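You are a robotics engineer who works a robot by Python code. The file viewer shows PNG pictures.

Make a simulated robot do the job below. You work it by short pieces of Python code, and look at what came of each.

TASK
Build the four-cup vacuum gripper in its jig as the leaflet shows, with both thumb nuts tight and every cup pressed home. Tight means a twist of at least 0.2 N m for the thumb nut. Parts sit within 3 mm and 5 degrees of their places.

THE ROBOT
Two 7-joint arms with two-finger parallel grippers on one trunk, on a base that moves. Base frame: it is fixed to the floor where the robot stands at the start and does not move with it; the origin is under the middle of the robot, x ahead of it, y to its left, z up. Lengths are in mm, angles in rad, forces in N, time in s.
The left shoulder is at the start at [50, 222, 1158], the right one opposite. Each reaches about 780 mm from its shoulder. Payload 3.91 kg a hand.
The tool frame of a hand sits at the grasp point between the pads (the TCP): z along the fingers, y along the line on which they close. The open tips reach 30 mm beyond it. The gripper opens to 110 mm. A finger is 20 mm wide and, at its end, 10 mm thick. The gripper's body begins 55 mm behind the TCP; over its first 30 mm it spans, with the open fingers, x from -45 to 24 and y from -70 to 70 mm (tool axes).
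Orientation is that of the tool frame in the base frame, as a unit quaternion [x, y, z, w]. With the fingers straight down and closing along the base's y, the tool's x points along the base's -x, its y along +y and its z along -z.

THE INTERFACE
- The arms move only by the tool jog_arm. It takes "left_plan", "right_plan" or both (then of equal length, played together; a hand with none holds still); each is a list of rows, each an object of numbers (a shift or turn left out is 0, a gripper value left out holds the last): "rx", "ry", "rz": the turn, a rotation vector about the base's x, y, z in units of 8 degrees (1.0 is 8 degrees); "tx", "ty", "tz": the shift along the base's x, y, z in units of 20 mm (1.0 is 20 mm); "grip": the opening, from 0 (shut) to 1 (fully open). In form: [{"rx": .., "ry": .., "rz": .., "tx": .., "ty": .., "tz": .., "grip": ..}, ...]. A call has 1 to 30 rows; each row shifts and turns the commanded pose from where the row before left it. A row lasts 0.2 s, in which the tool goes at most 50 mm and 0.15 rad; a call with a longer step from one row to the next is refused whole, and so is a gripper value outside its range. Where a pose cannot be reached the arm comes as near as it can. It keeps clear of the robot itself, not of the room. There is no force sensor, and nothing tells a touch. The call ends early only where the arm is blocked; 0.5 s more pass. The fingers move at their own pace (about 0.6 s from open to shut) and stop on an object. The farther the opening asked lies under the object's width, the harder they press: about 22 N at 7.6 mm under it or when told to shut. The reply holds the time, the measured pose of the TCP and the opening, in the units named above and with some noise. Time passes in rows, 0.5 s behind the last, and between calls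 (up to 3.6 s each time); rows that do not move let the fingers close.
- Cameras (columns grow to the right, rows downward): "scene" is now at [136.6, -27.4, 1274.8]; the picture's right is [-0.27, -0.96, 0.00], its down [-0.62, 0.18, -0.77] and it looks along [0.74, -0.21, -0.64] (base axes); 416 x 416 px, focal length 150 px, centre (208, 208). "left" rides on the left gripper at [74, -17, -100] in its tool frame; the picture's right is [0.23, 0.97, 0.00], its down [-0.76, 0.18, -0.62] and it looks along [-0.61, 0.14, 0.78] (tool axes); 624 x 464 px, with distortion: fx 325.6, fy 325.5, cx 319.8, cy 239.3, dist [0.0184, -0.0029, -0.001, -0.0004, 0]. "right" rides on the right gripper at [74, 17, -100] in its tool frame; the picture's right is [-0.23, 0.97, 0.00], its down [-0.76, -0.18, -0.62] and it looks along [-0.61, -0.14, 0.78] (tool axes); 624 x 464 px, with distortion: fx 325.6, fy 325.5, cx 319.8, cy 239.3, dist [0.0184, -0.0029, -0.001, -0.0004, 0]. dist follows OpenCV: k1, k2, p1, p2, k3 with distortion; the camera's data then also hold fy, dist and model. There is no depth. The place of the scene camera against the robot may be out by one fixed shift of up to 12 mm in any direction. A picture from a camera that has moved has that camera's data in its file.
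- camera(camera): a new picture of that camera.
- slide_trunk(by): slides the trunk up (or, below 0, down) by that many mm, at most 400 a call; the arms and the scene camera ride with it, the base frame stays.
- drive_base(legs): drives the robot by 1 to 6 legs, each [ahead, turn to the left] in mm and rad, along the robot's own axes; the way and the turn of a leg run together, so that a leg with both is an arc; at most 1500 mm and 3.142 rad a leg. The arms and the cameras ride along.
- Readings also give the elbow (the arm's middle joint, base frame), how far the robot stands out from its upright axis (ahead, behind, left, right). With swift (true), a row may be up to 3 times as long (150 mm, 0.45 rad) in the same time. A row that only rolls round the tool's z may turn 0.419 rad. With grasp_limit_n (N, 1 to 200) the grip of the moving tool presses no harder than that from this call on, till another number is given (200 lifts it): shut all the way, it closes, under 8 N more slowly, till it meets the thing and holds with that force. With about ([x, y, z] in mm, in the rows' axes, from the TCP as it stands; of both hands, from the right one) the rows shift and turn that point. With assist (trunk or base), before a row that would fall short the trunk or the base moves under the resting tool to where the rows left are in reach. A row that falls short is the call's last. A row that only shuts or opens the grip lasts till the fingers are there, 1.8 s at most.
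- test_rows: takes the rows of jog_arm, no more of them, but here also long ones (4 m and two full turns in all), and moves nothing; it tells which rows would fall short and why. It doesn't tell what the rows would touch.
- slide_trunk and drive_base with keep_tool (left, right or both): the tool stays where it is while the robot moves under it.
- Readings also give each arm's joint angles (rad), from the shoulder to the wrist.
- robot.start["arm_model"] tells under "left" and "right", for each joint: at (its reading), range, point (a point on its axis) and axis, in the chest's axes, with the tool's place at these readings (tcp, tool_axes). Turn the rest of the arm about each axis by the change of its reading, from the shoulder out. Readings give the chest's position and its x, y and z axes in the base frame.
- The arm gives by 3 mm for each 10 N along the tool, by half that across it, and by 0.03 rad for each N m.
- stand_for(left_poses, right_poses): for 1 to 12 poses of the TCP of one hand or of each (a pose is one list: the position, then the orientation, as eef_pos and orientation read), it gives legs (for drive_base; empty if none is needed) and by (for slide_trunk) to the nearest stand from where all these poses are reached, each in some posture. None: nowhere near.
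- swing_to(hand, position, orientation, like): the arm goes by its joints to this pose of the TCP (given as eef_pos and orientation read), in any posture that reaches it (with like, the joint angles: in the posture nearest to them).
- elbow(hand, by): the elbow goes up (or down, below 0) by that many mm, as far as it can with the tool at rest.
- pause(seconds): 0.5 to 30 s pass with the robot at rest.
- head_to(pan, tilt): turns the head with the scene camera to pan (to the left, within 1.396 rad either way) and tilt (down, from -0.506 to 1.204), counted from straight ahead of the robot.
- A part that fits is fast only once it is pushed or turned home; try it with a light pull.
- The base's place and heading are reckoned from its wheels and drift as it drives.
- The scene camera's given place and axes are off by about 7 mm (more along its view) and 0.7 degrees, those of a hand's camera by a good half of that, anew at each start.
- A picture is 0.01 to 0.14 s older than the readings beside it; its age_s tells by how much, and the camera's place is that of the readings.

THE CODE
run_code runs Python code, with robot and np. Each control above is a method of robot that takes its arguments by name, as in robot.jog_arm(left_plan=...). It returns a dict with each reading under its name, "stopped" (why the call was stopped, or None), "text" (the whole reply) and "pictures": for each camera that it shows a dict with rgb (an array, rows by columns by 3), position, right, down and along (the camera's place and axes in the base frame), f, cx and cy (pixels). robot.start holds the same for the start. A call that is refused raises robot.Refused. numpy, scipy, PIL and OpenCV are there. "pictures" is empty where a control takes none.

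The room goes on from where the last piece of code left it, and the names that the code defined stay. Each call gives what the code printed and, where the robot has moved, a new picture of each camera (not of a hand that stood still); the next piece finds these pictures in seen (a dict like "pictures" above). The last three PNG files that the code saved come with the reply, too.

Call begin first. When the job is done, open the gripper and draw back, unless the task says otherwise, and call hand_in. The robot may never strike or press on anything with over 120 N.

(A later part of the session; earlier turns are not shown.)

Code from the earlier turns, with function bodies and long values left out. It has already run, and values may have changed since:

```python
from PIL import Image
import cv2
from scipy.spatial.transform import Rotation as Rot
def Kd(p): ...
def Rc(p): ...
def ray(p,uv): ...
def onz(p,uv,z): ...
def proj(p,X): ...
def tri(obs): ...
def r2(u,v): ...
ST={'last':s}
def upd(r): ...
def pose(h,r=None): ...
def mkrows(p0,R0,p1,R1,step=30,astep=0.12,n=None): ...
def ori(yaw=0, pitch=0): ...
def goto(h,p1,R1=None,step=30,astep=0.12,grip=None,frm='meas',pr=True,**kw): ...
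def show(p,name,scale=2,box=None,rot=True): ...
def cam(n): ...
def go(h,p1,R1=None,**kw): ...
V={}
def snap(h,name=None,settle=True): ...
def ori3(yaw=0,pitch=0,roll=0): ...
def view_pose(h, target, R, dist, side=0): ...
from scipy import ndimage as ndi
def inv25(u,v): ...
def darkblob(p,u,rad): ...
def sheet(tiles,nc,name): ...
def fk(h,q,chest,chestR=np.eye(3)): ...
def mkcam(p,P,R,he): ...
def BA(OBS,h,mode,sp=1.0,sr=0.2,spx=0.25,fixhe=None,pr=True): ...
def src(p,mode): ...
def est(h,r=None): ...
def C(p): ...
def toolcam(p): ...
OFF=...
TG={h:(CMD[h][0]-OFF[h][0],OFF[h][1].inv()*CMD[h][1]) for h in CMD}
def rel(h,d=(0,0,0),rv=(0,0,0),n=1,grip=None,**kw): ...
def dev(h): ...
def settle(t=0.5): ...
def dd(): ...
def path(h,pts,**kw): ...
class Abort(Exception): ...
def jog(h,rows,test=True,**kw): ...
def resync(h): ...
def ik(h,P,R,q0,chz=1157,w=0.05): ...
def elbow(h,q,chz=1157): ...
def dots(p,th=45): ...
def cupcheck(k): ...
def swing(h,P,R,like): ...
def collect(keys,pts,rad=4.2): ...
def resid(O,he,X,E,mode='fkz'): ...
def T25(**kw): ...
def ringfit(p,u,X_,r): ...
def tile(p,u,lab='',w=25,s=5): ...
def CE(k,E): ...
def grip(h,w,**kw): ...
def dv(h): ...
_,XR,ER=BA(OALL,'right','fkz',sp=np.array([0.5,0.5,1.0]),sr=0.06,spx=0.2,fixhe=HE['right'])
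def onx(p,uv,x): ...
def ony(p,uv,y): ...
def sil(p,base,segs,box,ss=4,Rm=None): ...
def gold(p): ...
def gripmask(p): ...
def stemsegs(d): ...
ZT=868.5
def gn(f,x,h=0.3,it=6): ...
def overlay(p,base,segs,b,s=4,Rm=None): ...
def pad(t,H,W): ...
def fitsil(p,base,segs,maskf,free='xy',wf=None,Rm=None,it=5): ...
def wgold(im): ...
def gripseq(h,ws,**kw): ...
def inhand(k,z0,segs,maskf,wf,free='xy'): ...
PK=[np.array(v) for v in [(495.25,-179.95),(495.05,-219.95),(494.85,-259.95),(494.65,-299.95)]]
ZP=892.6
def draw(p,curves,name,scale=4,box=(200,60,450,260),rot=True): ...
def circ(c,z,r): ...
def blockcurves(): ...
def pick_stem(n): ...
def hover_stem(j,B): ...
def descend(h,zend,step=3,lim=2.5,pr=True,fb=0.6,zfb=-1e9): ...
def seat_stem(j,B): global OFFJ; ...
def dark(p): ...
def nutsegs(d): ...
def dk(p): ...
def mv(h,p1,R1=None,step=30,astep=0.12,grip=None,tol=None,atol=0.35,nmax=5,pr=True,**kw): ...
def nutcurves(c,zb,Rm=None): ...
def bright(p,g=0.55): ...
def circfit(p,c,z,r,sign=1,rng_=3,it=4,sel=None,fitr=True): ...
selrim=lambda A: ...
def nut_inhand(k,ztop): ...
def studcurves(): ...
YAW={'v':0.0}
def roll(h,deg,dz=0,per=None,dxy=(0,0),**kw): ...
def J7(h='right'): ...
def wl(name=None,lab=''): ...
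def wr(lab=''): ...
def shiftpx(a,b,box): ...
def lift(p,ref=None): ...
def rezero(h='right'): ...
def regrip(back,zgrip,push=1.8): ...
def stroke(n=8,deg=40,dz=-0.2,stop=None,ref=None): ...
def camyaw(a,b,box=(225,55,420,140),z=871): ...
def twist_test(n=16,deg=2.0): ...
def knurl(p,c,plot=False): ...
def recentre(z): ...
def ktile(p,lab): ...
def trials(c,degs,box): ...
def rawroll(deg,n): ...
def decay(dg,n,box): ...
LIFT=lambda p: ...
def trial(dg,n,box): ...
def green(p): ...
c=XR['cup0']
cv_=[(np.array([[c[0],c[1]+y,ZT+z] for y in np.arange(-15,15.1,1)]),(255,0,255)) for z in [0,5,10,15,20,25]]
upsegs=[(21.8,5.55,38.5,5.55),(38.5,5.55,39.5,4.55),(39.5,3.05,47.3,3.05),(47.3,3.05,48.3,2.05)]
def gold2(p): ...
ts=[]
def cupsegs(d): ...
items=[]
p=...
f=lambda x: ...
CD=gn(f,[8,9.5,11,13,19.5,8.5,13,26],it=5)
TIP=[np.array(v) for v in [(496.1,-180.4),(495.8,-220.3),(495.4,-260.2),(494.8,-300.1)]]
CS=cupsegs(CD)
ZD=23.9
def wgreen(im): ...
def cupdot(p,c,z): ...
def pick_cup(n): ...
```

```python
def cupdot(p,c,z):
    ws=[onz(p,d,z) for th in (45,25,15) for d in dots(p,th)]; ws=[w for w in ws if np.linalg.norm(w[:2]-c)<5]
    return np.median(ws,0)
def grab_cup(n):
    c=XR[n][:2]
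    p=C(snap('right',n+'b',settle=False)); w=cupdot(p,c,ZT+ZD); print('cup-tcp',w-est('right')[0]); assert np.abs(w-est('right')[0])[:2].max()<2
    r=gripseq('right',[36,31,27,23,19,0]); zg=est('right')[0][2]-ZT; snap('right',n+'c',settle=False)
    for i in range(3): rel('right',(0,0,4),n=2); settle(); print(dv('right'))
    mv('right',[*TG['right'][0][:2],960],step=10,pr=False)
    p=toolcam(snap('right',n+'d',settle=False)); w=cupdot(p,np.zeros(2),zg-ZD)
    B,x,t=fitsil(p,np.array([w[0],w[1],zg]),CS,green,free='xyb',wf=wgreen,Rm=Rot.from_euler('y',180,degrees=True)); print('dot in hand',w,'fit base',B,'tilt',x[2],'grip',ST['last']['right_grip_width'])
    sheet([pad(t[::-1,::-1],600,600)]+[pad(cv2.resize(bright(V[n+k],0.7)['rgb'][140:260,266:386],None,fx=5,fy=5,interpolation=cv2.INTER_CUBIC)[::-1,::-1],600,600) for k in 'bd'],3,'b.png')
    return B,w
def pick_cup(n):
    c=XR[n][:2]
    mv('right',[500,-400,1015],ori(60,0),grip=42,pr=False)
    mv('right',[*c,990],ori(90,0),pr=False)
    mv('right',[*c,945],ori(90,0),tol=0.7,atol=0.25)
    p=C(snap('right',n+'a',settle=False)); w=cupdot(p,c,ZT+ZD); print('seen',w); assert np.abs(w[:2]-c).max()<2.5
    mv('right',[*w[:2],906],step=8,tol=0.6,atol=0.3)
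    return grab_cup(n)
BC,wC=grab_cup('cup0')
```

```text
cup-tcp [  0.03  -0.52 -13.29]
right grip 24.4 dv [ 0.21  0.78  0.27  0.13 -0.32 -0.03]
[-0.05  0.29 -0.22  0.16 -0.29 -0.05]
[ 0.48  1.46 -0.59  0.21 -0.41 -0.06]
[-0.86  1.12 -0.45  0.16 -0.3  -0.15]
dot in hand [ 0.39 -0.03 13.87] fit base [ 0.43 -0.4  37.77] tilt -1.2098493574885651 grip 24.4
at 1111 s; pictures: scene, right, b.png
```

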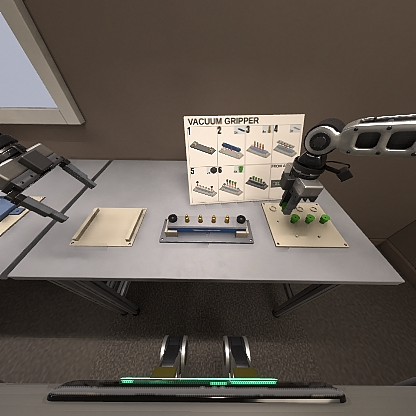

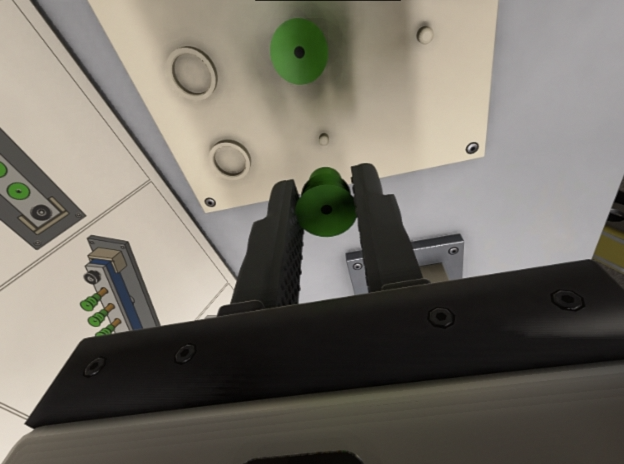

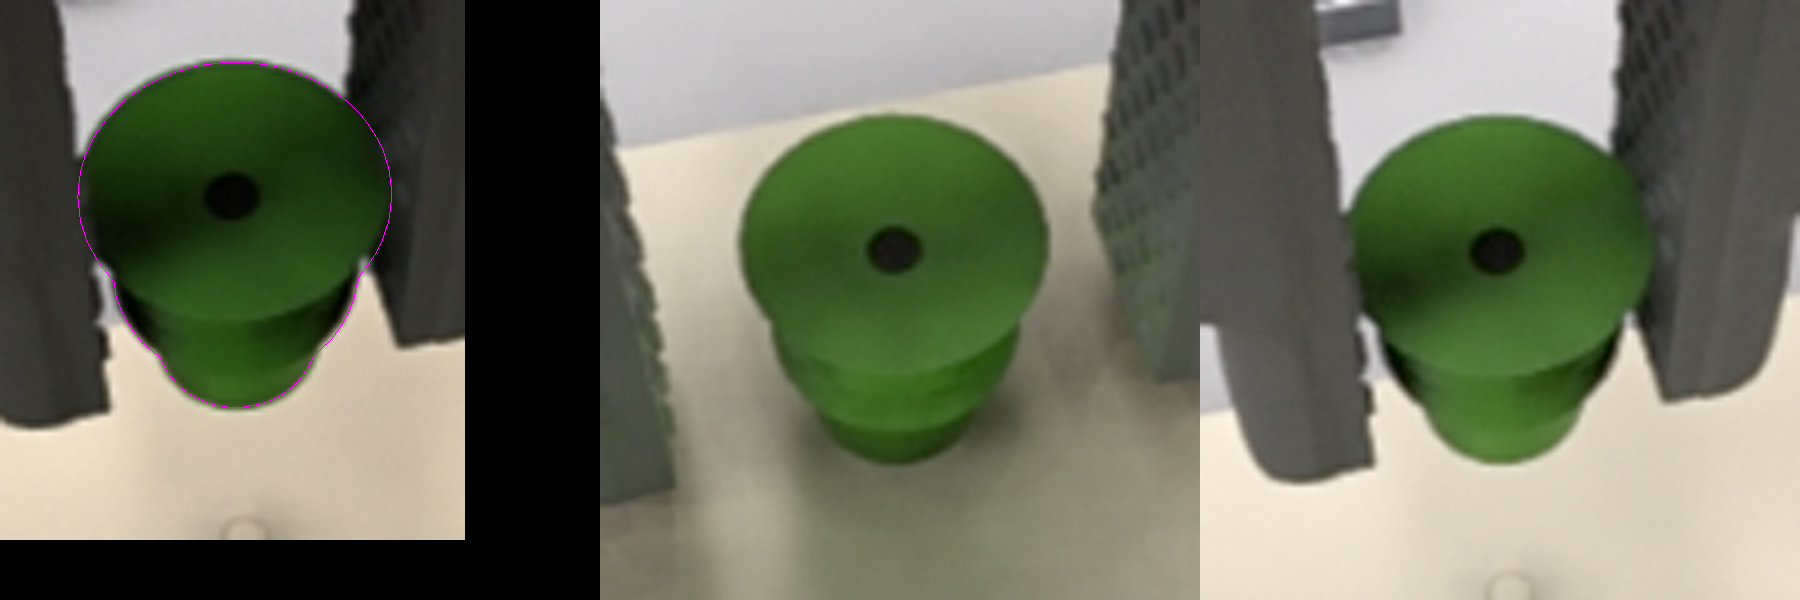

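```python
import inspect
print(est('right'), TG, OFF)
```

```text
(array([ 533.37, -483.14,  958.82]), Rotation.from_matrix(array([[-0.  , -1.  ,  0.01],
                            [-1.  ,  0.  ,  0.  ],
                            [-0.  , -0.01, -1.  ]]))) {'left': (array([ 480.,   90., 1030.]), Rotation.from_matrix(array([[-0.  ,  1.  ,  0.  ],
                            [ 0.87,  0.  , -0.5 ],
                            [-0.5 ,  0.  , -0.87]]))), 'right': (array([ 534.34, -484.6 ,  960.  ]), Rotation.from_matrix(array([[-0., -1.,  0.],
                            [-1.,  0.,  0.],
                            [-0.,  0., -1.]])))} {'right': (array([  1.39,   6.22, -14.38]), Rotation.from_matrix(array([[ 1.  , -0.  , -0.01],
                            [ 0.  ,  1.  ,  0.  ],
                            [ 0.01, -0.  ,  1.  ]]))), 'left': (array([-3.29,  1.63, -0.38]), Rotation.from_matrix(array([[ 1.  , -0.01, -0.  ],
                            [ 0.01,  1.  ,  0.  ],
                            [ 0.  , -0.  ,  1.  ]])))}
at 1111 s; pictures: none, as the robot has not moved
```

```python
TIP=[(496.1,-180.4),(495.8,-220.3),(495.4,-260.2),(494.8,-300.1)]
R90=ori(90,0)
def tcp_for(i,B): return np.array(TIP[i])-R90.apply([B[0],B[1],0])[:2]
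mv('right',[534,-484,1015],R90,pr=False)
xy=tcp_for(0,BC); print(xy)
mv('right',[*xy,1015],R90)
mv('right',[*xy,992],R90,step=8,tol=0.5,atol=0.3)
mv('left',[480,80,1020],ori(-90,40))
mv('left',[490,15,955],ori(-90,50))
pr_=snap('right','c0h'); pl_=snap('left','c0hl',settle=False)
show(pr_,'a.png',2); show(pl_,'b.png',2)
```

```text
[ 495.7  -179.97]
right est [ 496.96 -177.89 1014.91] err [ 1.26  2.08 -0.09] rot [ 0.22 -0.42 -0.  ] off [  1.39   6.22 -14.38] it 0 grip 24.4 t 1116.0
right est [ 495.19 -180.2   991.48] err [-0.52 -0.23 -0.52] rot [ 0.18 -0.24 -0.08] off [ -0.38   4.63 -13.15] it 4 grip 24.4 t 1122.7
left est [ 480.13   81.93 1020.52] err [0.13 1.93 0.52] rot [-0.3  -0.44  0.18] off [-3.29  1.63 -0.38] it 0 grip 109.9 t 1124.0
left est [487.7   14.41 956.24] err [-2.3  -0.59  1.24] rot [-0.12 -0.22  0.08] off [-3.29  1.63 -0.38] it 0 grip 109.9 t 1125.6
at 1126 s; pictures: scene, right, left, a.png, b.png
```

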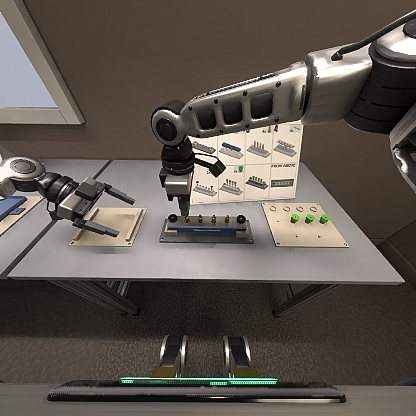

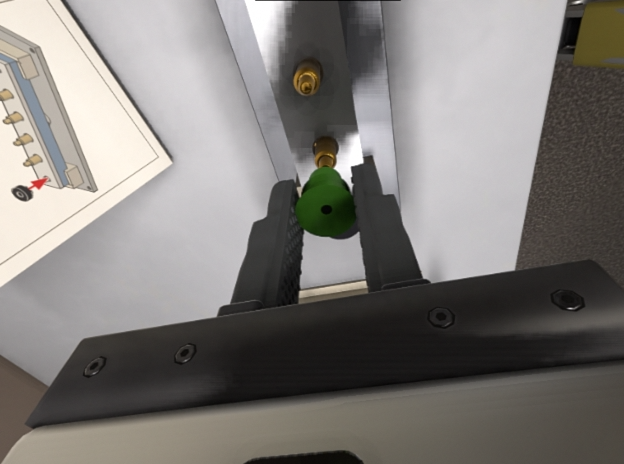

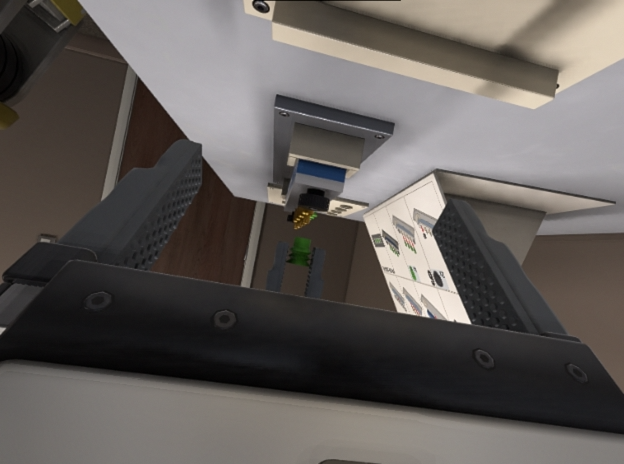

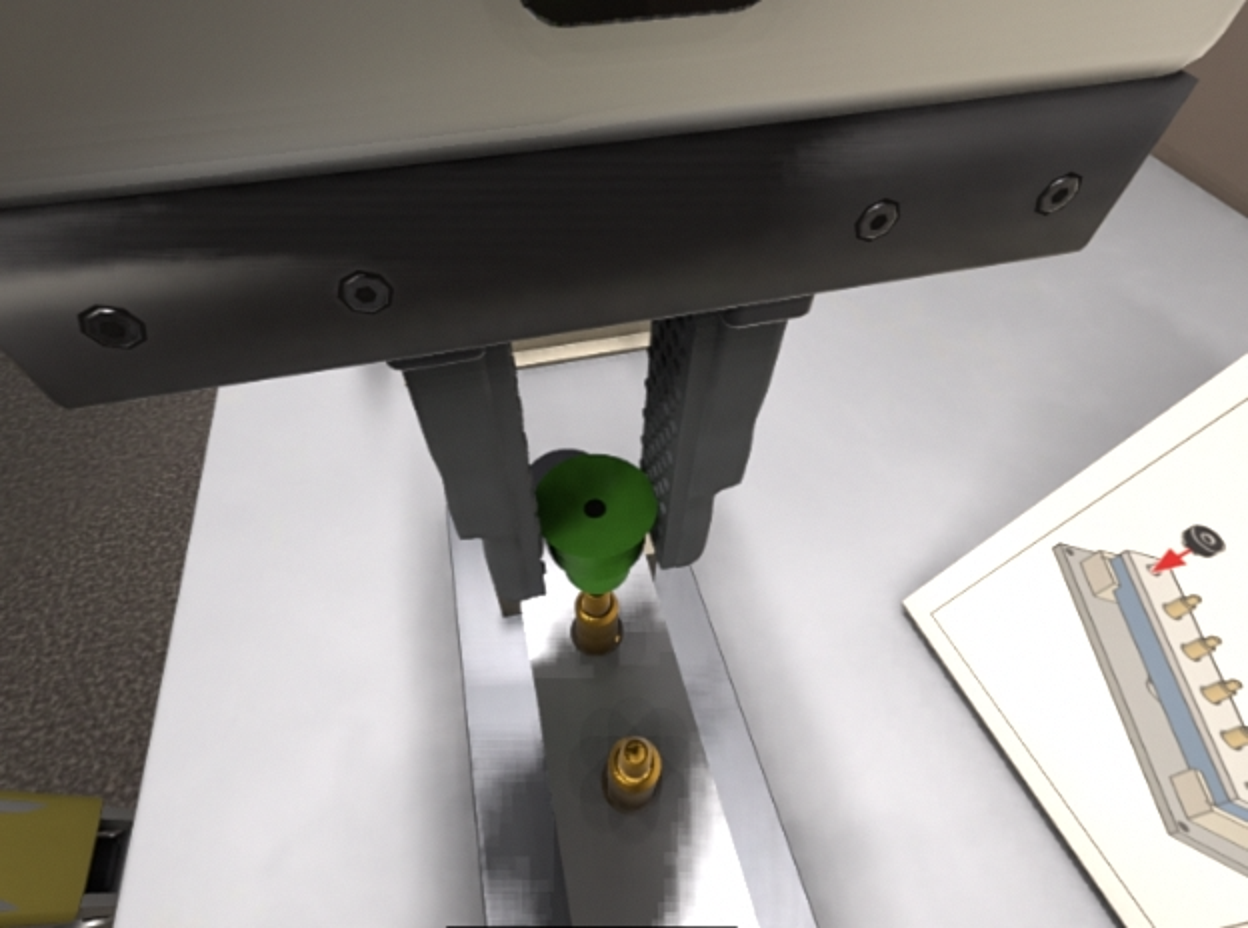

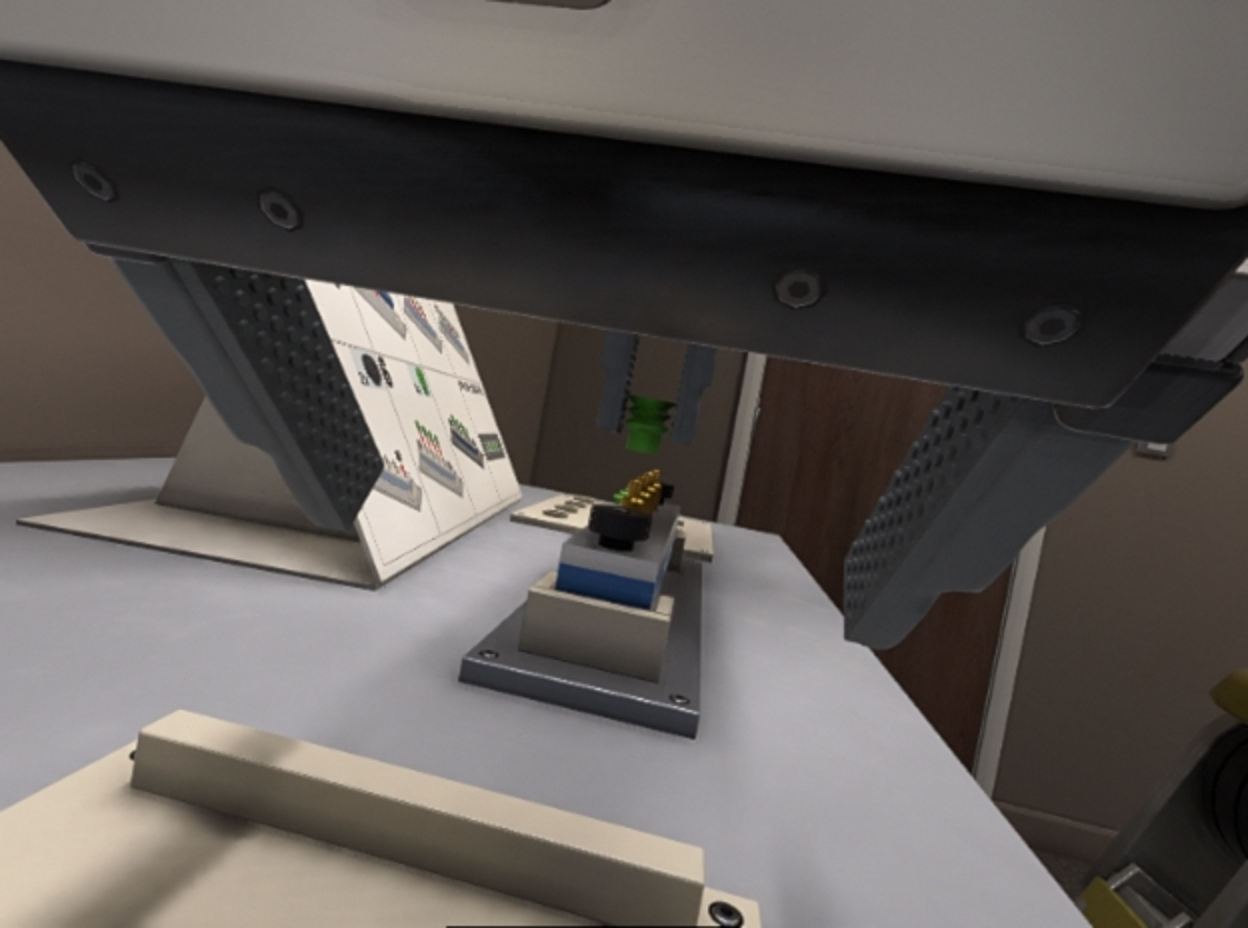

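```python
print(upsegs, CS, ZP, ZD)
p=C(V['c0h'])
cur=[]
for i in (0,1):
    cur+=[(circ(TIP[i],940.9,3),(255,0,0)),(circ(TIP[i],932.1,6),(0,0,255))]
P,R=est('right'); Bw=P+R.apply(BC); print('cup base world',Bw)
cur+=[(circ(Bw[:2],Bw[2],7.75),(255,255,0)),(circ(Bw[:2],Bw[2]+26.2,13),(255,255,0))]
draw(p,cur,'a.png',6,(260,40,390,250))
pl=C(V['c0hl']); draw(pl,cur,'b.png',8,(260,180,350,290));
```

```text
[(21.8, 5.55, 38.5, 5.55), (38.5, 5.55, 39.5, 4.55), (39.5, 3.05, 47.3, 3.05), (47.3, 3.05, 48.3, 2.05)] [(0, np.float64(7.744826236390509), np.float64(9.912904292345047), np.float64(7.744826236390509)), (np.float64(9.912904292345047), np.float64(8.25577689288184), np.float64(12.650069987867028), np.float64(11.046557907480747)), (np.float64(12.650069987867028), np.float64(11.046557907480747), np.float64(15.891287280479446), np.float64(8.25577689288184)), (np.float64(15.891287280479446), np.float64(8.25577689288184), np.float64(19.132504573091865), np.float64(11.046557907480747)), (np.float64(19.132504573091865), np.float64(11.046557907480747), np.float64(22.373721865704283), np.float64(8.25577689288184)), (np.float64(22.373721865704283), np.float64(8.25577689288184), np.float64(26.167235861881636), np.float64(13.153223309025634))] 892.6 23.9
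cup base world [ 495.74 -180.51  953.72]
at 1126 s; pictures: a.png, b.png
```

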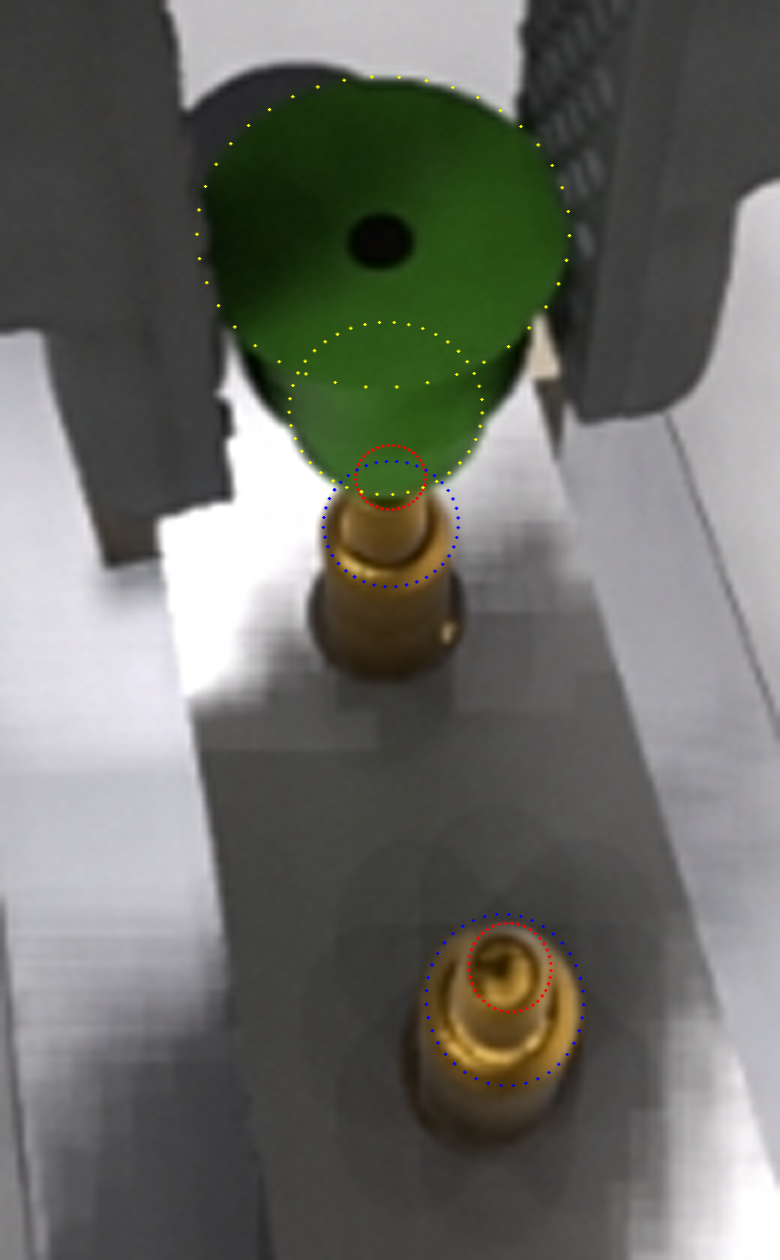

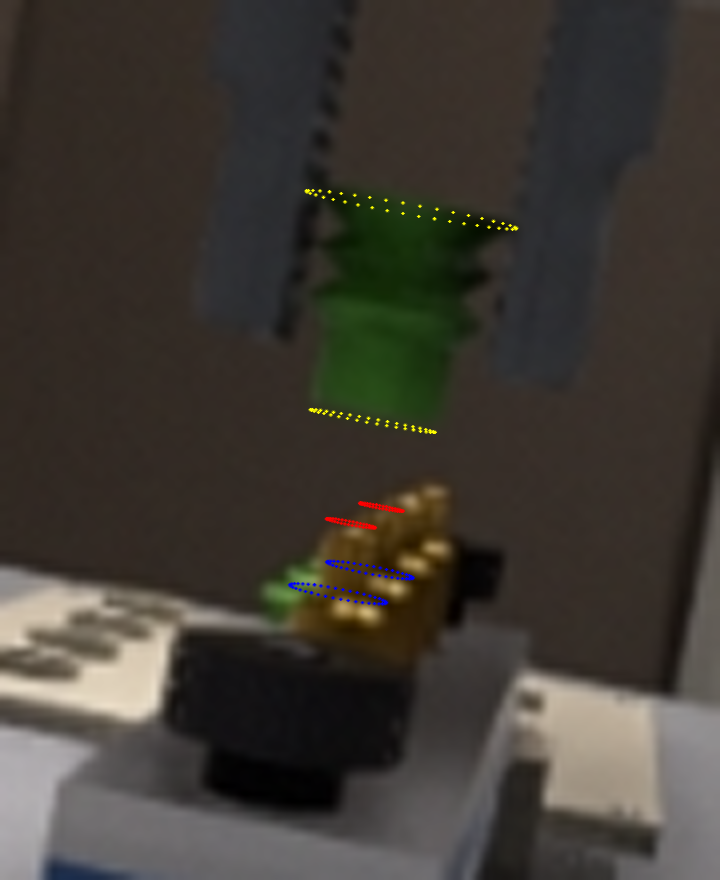

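```python
def shiftTG(h,d):
    d=np.array(d,float); TG[h]=(TG[h][0]+d,TG[h][1]); OFF[h]=(OFF[h][0]-d,OFF[h][1])
shiftTG('right',[-0.4,0,0])
descend('right',981,step=3,lim=2.0)
def cupview(name,i,B):
    p=C(snap('right',name,settle=False)); pl=C(snap('left',name+'l',settle=False))
    P,R=est('right'); Bw=P+R.apply(B); print('cup base world',Bw,'tip',TIP[i])
    cur=[(circ(TIP[k],932.1,5.55),(0,0,255)) for k in range(4)]+[(circ(Bw[:2],Bw[2],7.75),(255,255,0)),(circ(Bw[:2],Bw[2]+26.2,13),(255,255,0))]
    a=draw(p,cur,None,6,(270,60,380,250))
    u=proj(pl,np.array([*TIP[i],945.]))
    u=np.ravel(u).astype(int); b=draw(bright(pl,0.7),[],None,10,(u[0]-35,u[1]-45,u[0]+35,u[1]+45))
    sheet([pad(a,700,1140),pad(b,700,1140)],2,'a.png')
cupview('c0i',0,BC)
```

```text
z 989.0 [ 0.23 -0.44 -0.23  0.1  -0.31 -0.1 ]
z 986.0 [-0.93  0.08 -0.1   0.25 -0.28 -0.09]
z 983.0 [ 0.18  0.13 -0.13  0.23 -0.32 -0.12]
z 981.0 [ 0.37 -0.3  -0.76  0.19 -0.28 -0.17]
cup base world [ 496.25 -180.58  942.47] tip (496.1, -180.4)
at 1130 s; pictures: scene, right
```

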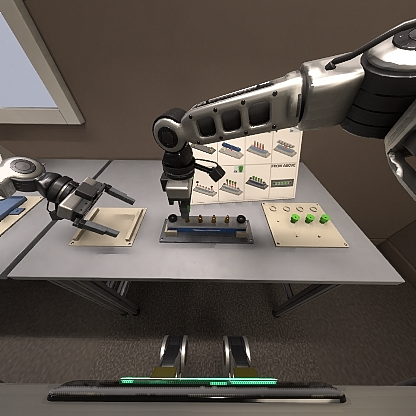

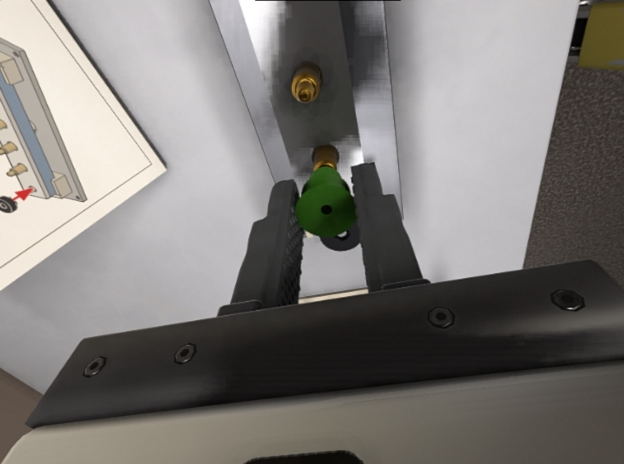

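```python
import os; print(os.getcwd(), os.path.getmtime('a.png'))
im=Image.open('a.png'); print(im.size); im.copy().save('c.png')
```

```text
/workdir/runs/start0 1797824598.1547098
(2280, 700)
at 1130 s; pictures: none, as the robot has not moved
```

```python
def cupview(name,i,B,new=True,out='a.png'):
    if new: snap('right',name,settle=False); snap('left',name+'l',settle=False)
    p=C(V[name]); pl=C(V[name+'l'])
    P,R=est('right'); Bw=P+R.apply(B); print('cup base world',Bw,'tip',TIP[i])
    cur=[(circ(TIP[k],932.1,5.55),(0,0,255)) for k in range(4)]+[(circ(Bw[:2],Bw[2],7.75),(255,255,0)),(circ(Bw[:2],Bw[2]+26.2,13),(255,255,0))]
    a=draw(p,cur,None,5,(270,60,380,250))
    u=proj(pl,np.array([*TIP[i],945.]))
    u=np.ravel(u).astype(int); b=draw(bright(pl,0.7),[],None,10,(u[0]-35,u[1]-45,u[0]+35,u[1]+45))
    sheet([pad(a,950,560),pad(b,950,700)],2,out)
cupview('c0i',0,BC,new=False)
```

```text
cup base world [ 496.25 -180.58  942.47] tip (496.1, -180.4)
at 1130 s; pictures: a.png
```

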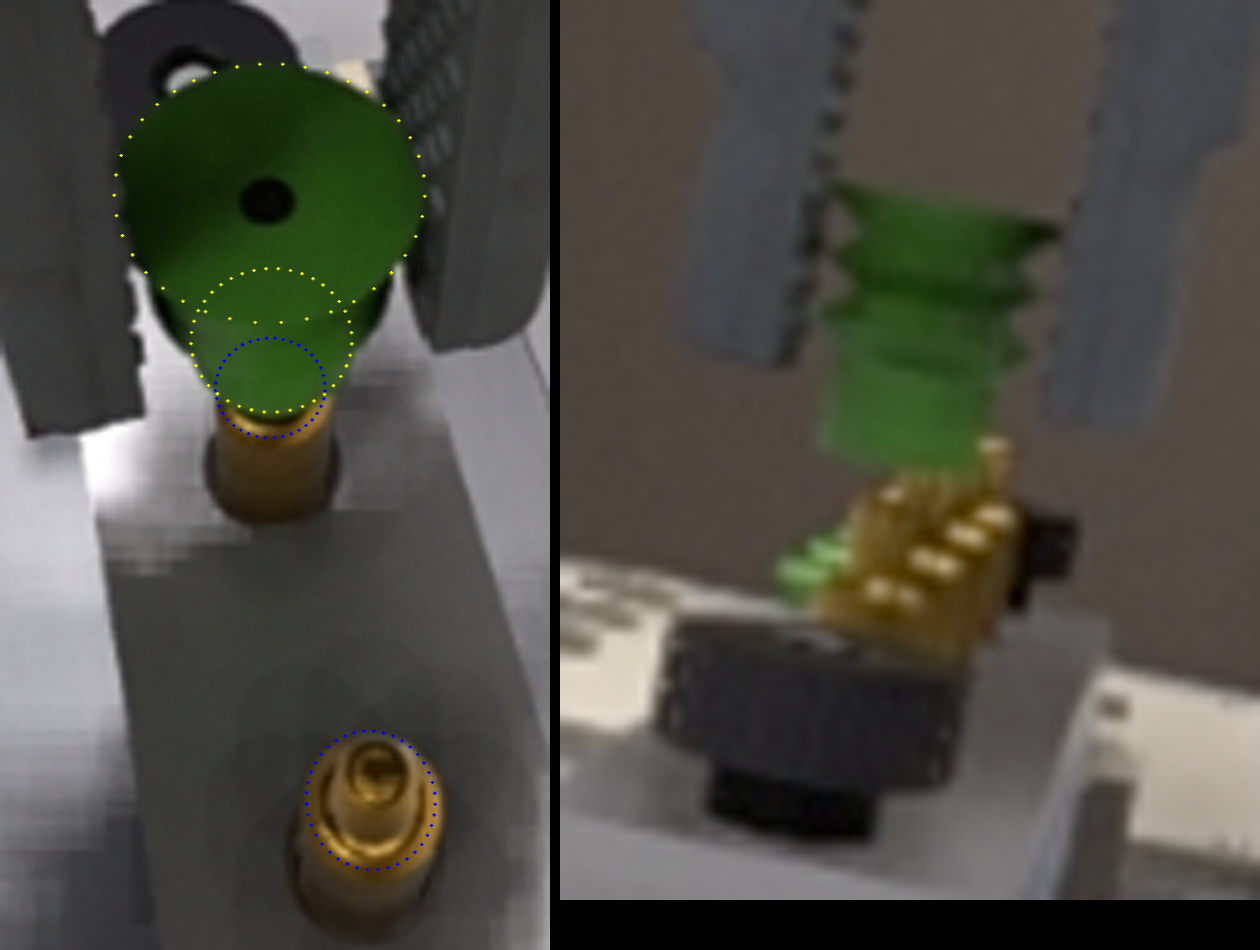

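```python
shiftTG('right',[0.4,0,0])
descend('right',973,step=2,lim=2.2,fb=0.3,zfb=978)
cupview('c0j',0,BC)
```

```text
z 979.0 [-0.25  0.35 -0.56  0.24 -0.31 -0.05]
z 977.0 [ 1.   -1.34 -0.22  0.21 -0.3  -0.18]
z 975.0 [ 0.68 -0.41  0.25  0.31 -0.34 -0.09]
z 973.0 [-0.92 -1.15 -0.88  0.12 -0.24 -0.13]
cup base world [ 495.34 -181.47  934.35] tip (496.1, -180.4)
at 1134 s; pictures: scene, right, a.png
```

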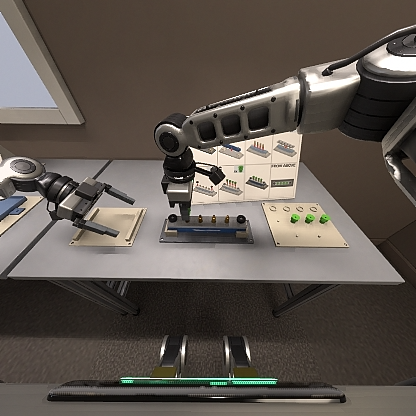

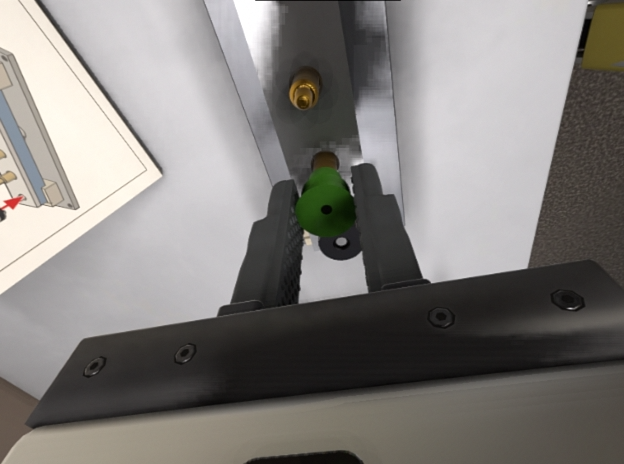

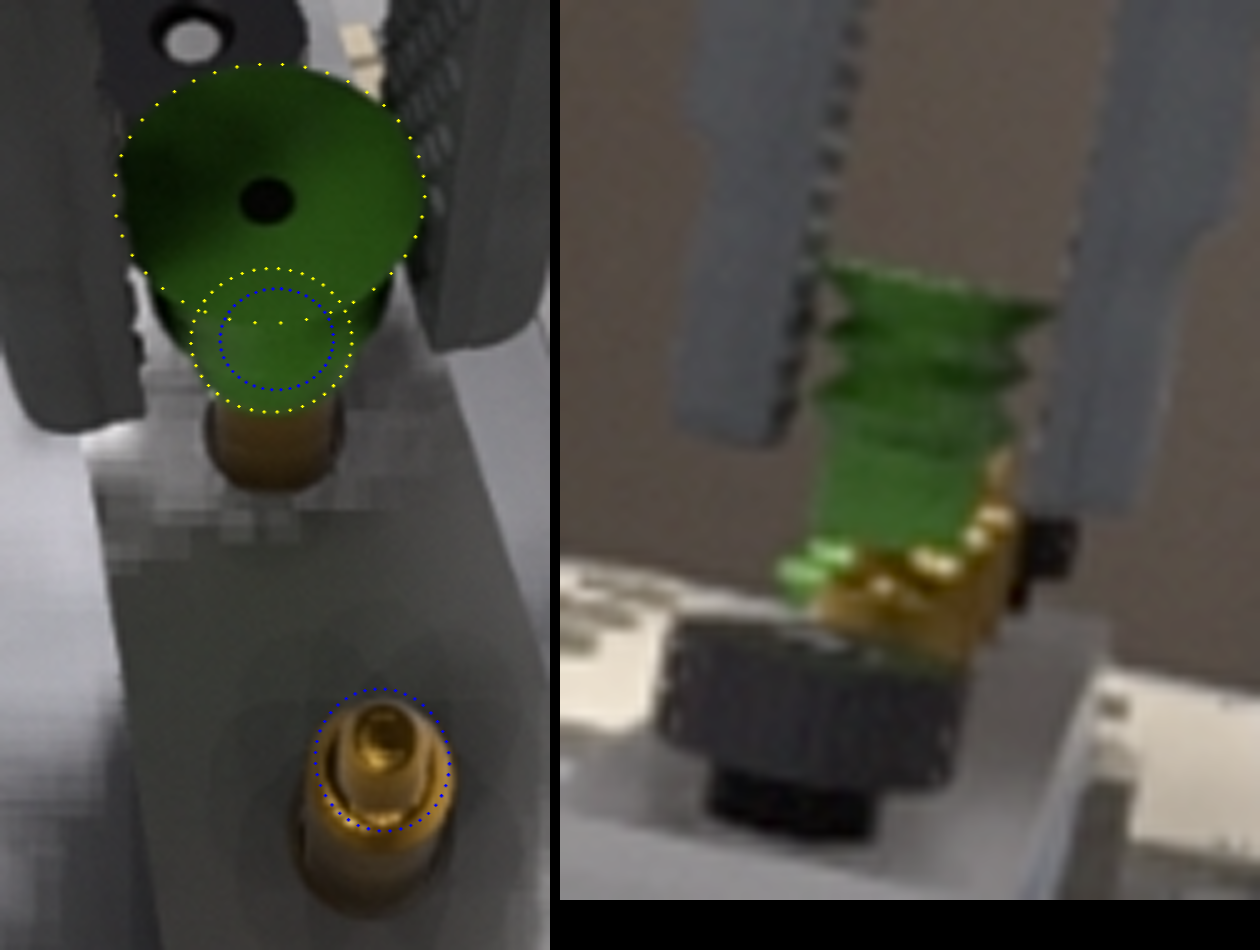

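```python
def cupinhand(name=None):
    p=toolcam(snap('right',name,settle=False)); return p
def dotpix(p):
    ds=[d for th in (45,25,15) for d in dots(p,th) if abs(d[0]-326)<10 and abs(d[1]-209)<25]
    return np.median(ds,0) if ds else None
print('dot0',dotpix(V['c0j']),dotpix(V['c0i']),dotpix(V['c0h']))
def push(n,step=1.5,lim=6,name='pp'):
    for k in range(n):
        rel('right',(0,0,-step),n=1); settle(); p=snap('right','%s%d'%(name,k),settle=False); snap('left','%s%dl'%(name,k),settle=False)
        d=dv('right'); print('tg z %.1f est z %.1f'%(TG['right'][0][2],est('right')[0][2]),d,'dot',dotpix(p),'grip',ST['last']['right_grip_width'])
        if d[2]>lim: break
push(5,lim=3.5)
cupview('c0k',0,BC)
```

```text
dot0 [326.7  209.67] [326.69 209.57] [326.65 209.56]
tg z 971.5 est z 971.8 [-0.72 -0.23  0.29  0.22 -0.29 -0.1 ] dot [326.86 209.78] grip 24.4
tg z 970.0 est z 969.0 [-0.04 -0.25 -0.98  0.15 -0.26 -0.07] dot [326.75 209.67] grip 24.4
tg z 968.5 est z 969.1 [-0.38 -1.25  0.61  0.35 -0.27 -0.16] dot [326.63 209.72] grip 24.4
tg z 967.0 est z 969.2 [-0.2  -0.85  2.19  0.15 -0.07 -0.08] dot [331.23 218.45] grip 24.4
tg z 965.5 est z 968.9 [-0.08 -0.58  3.39  0.13 -0.33 -0.06] dot [326.72 209.65] grip 24.4
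cup base world [ 496.23 -180.89  931.13] tip (496.1, -180.4)
at 1139 s; pictures: scene, right, a.png
```

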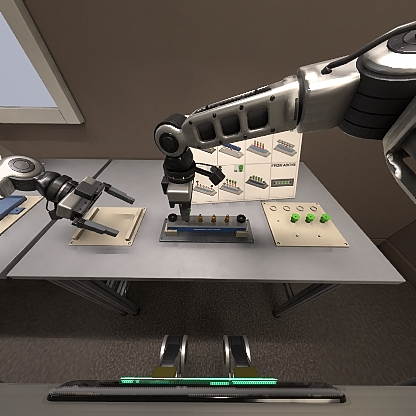

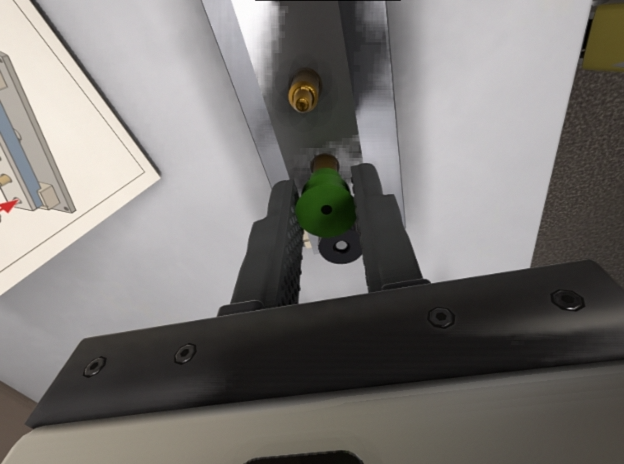

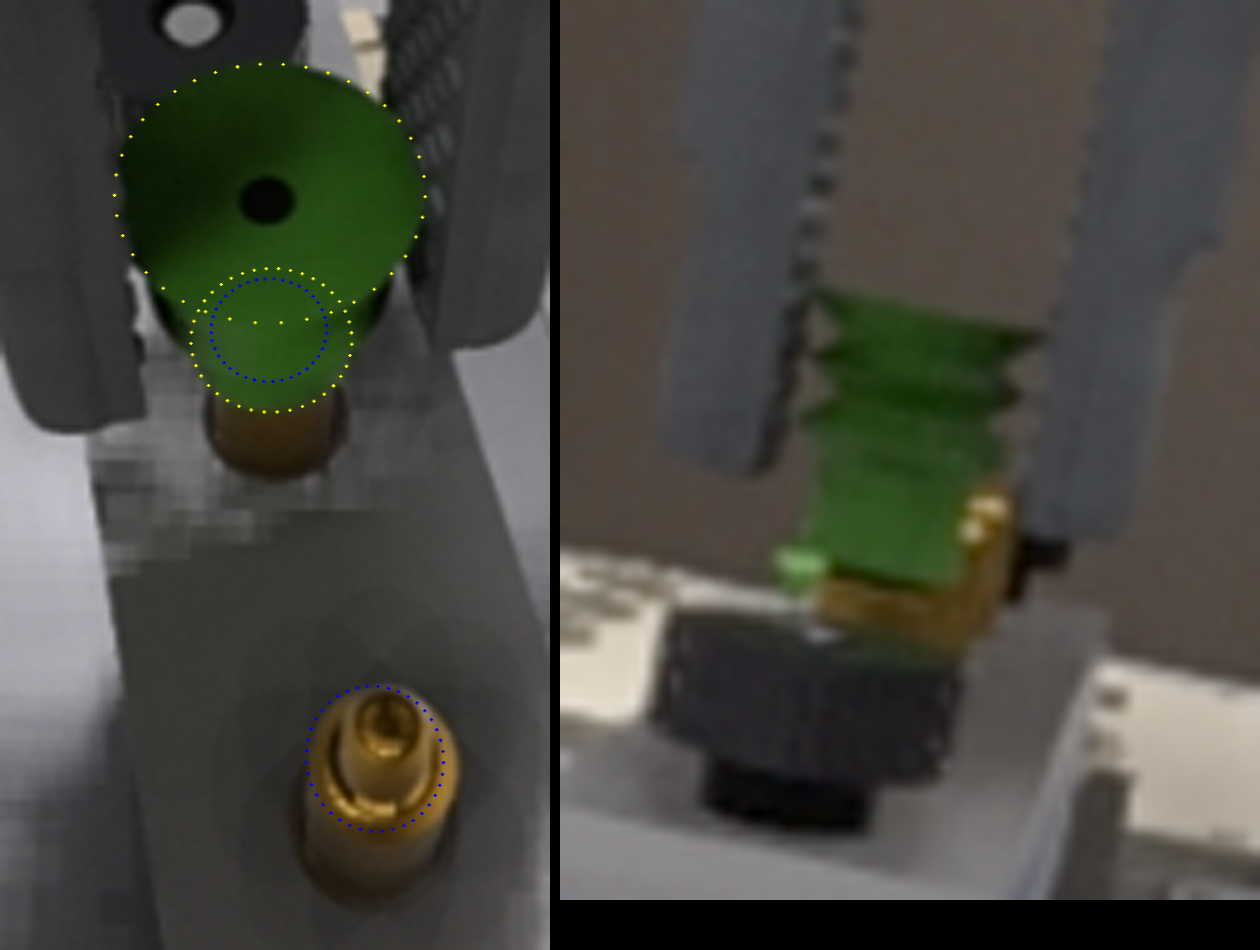

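```python
push(4,lim=8,name='pq')
cupview('c0l',0,BC)
```

```text
tg z 964.0 est z 968.9 [-0.08 -0.58  4.89  0.13 -0.33 -0.12] dot [326.76 209.82] grip 24.4
tg z 962.5 est z 968.5 [ 0.85 -0.    6.    0.16 -0.37 -0.19] dot [326.68 209.78] grip 24.4
tg z 961.0 est z 968.4 [ 0.89  0.07  7.38  0.35 -0.46 -0.11] dot [327.79 214.4 ] grip 24.4
tg z 959.5 est z 967.7 [ 0.95  0.37  8.16  0.44 -0.48 -0.13] dot [326.78 210.43] grip 24.4
cup base world [ 497.36 -179.74  929.89] tip (496.1, -180.4)
at 1142 s; pictures: scene, a.png
```

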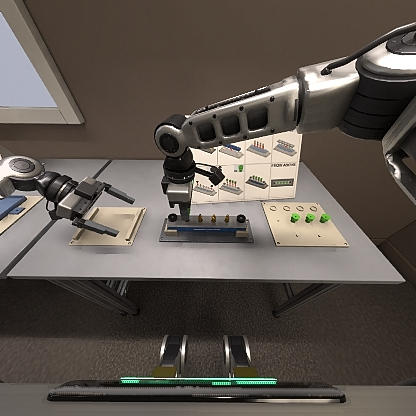

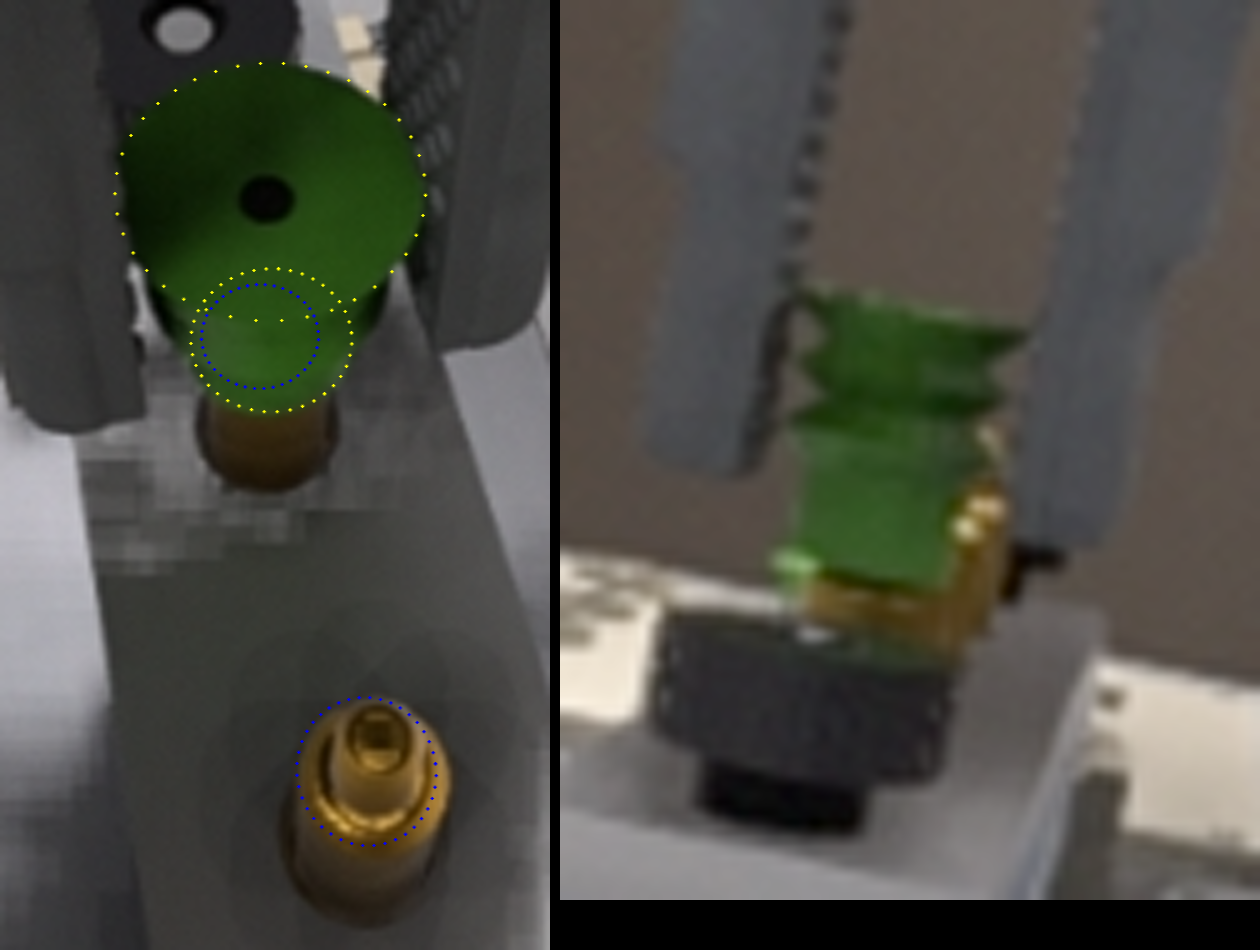

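```python
def pull(n,step=1.5,name='pu',zstop=1e9):
    for k in range(n):
        rel('right',(0,0,step),n=1); settle(); p=snap('right','%s%d'%(name,k),settle=False); snap('left','%s%dl'%(name,k),settle=False)
        d=dv('right'); z=est('right')[0][2]; print('tg z %.1f est z %.1f'%(TG['right'][0][2],z),d,'dot',dotpix(p),'grip',ST['last']['right_grip_width'])
        if z>zstop: break
    return k
rel('right',(0,0,5),n=2); settle(); print(dv('right'),est('right')[0])
k=pull(7,1.5,zstop=970.6)
def lcrop(name,c=None,s=8,w=45,h=60):
    pl=C(V[name]); u=np.ravel(proj(pl,np.array([496,-150,925.]) if c is None else np.array(c,float))).astype(int)
    return draw(bright(pl,0.7),[],None,s,(u[0]-w,u[1]-h,u[0]+w,u[1]+h))
sheet([lcrop('pu0l'),lcrop('pu%dl'%k)],2,'a.png')
```

```text
[ 1.17 -0.38  3.87  0.36 -0.44 -0.15] [ 496.87 -180.35  968.37]
tg z 966.0 est z 968.3 [ 0.63  0.31  2.33  0.19 -0.35 -0.12] dot [326.76 210.07] grip 24.4
tg z 967.5 est z 968.7 [-0.11 -0.49  1.2   0.25 -0.54 -0.09] dot [326.71 210.12] grip 24.4
tg z 969.0 est z 969.1 [ 0.46 -0.66  0.11  0.21 -0.27 -0.21] dot [326.75 210.02] grip 24.4
tg z 970.5 est z 968.9 [-0.07 -0.08 -1.56  0.18 -0.27 -0.04] dot [326.74 220.51] grip 24.4
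tg z 972.0 est z 968.9 [-0.15 -0.45 -3.06  0.07 -0.25 -0.1 ] dot [326.84 210.15] grip 24.4
tg z 973.5 est z 971.2 [-0.21 -0.48 -2.32  0.14 -0.31 -0.09] dot [325.29 200.63] grip 24.4
at 1149 s; pictures: scene, a.png
```

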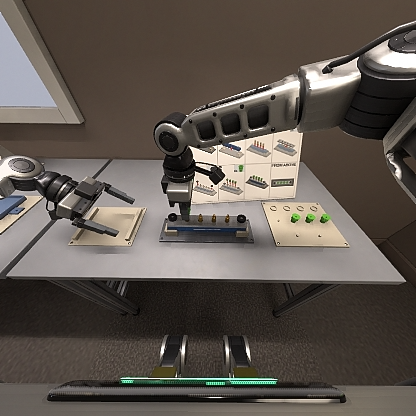

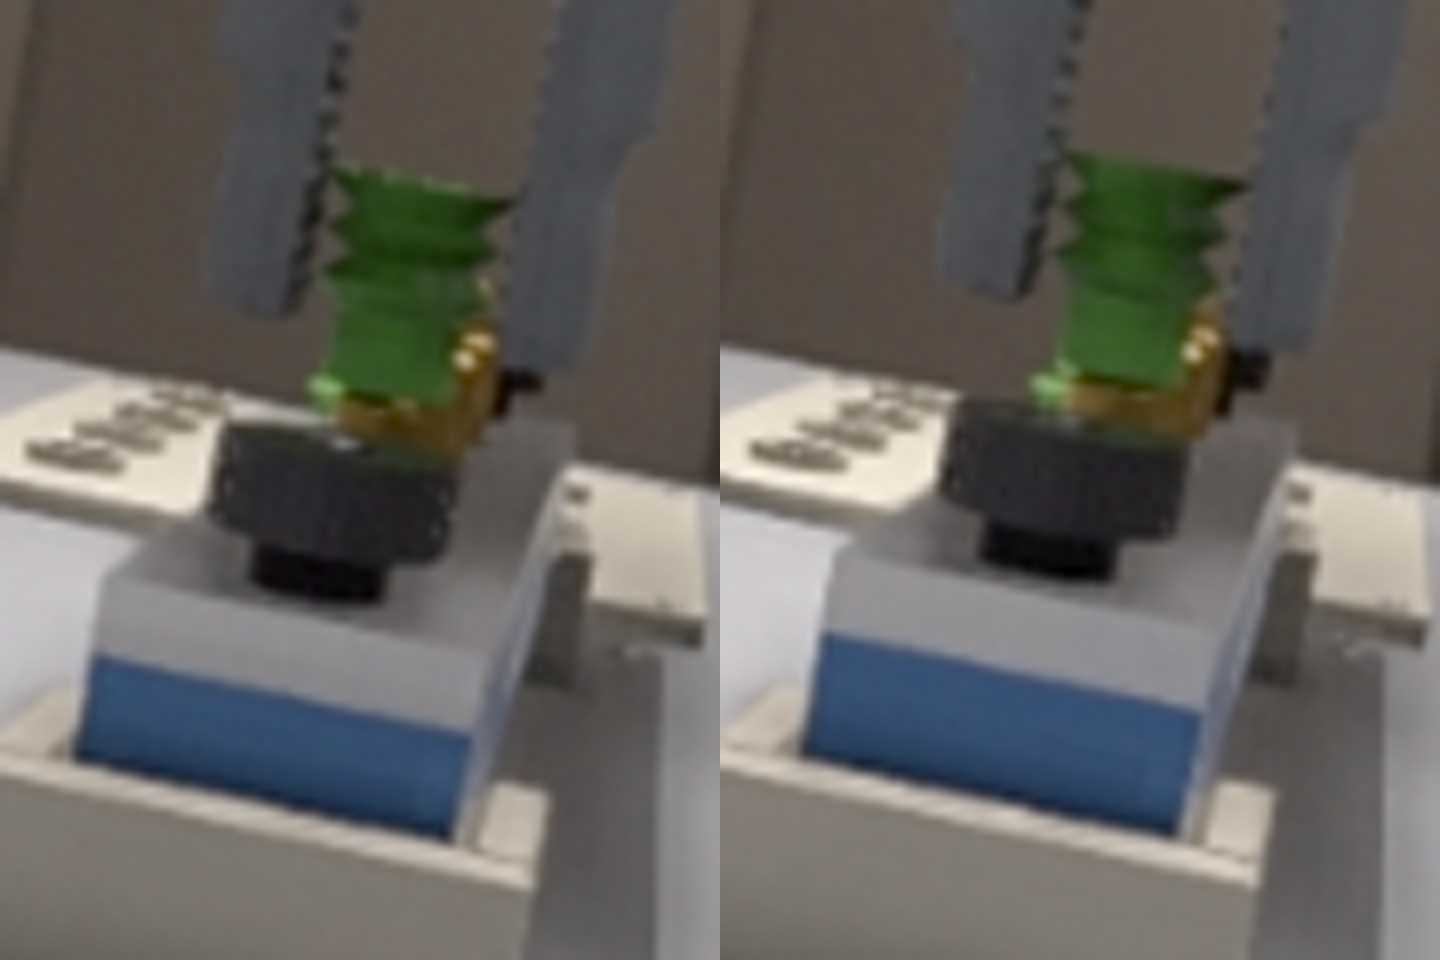

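```python
push(6,1.5,lim=3.5,name='pd')
rel('right',(0,0,3),n=2); settle(); print(dv('right'),est('right')[0])
gripseq('right',[26,30,35,40,42])
snap('left','rel0l',settle=False)
for i in range(3): rel('right',(0,0,6),n=2); settle(); print(dv('right'),est('right')[0])
mv('right',[*TG['right'][0][:2],1015],R90,step=10)
snap('left','rel0m',settle=False)
sheet([lcrop('c0hl'),lcrop('rel0m')],2,'a.png')
```

```text
tg z 972.0 est z 969.5 [-0.31  0.12 -2.51  0.18 -0.25 -0.06] dot [326.73 210.04] grip 24.4
tg z 970.5 est z 969.0 [-0.07 -0.32 -1.53  0.06 -0.24 -0.02] dot [327.2  210.32] grip 24.4
tg z 969.0 est z 969.0 [ 0.    0.06 -0.03  0.17 -0.26 -0.08] dot [326.88 210.12] grip 24.4
tg z 967.5 est z 969.0 [ 0.    0.06  1.47  0.17 -0.26 -0.08] dot [326.8  217.07] grip 24.4
tg z 966.0 est z 968.8 [ 0.84 -0.01  2.81  0.18 -0.35 -0.15] dot [326.66 204.67] grip 24.4
tg z 964.5 est z 968.9 [ 0.4   0.82  4.42  0.19 -0.41 -0.01] dot [326.81 210.21] grip 24.4
[ 0.32  0.45  1.32  0.08 -0.39 -0.01] [ 496.02 -179.52  968.82]
right grip 42.4 dv [ 0.15  0.61 -0.71  0.16  0.18  0.42]
[-0.34 -0.29  0.03  0.21  0.21  0.36] [ 495.36 -180.26  973.53]
[ 0.07  0.71 -0.9   0.13  0.1   0.33] [ 495.77 -179.26  978.6 ]
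[-0.33 -0.12 -0.71  0.06  0.17  0.39] [ 495.37 -180.09  984.79]
right est [ 495.83 -180.29 1015.87] err [ 0.13 -0.32  0.87] rot [0.16 0.1  0.24] off [  0.09   4.89 -13.15] it 0 grip 42.4 t 1162.9
at 1163 s; pictures: scene, right, a.png
```

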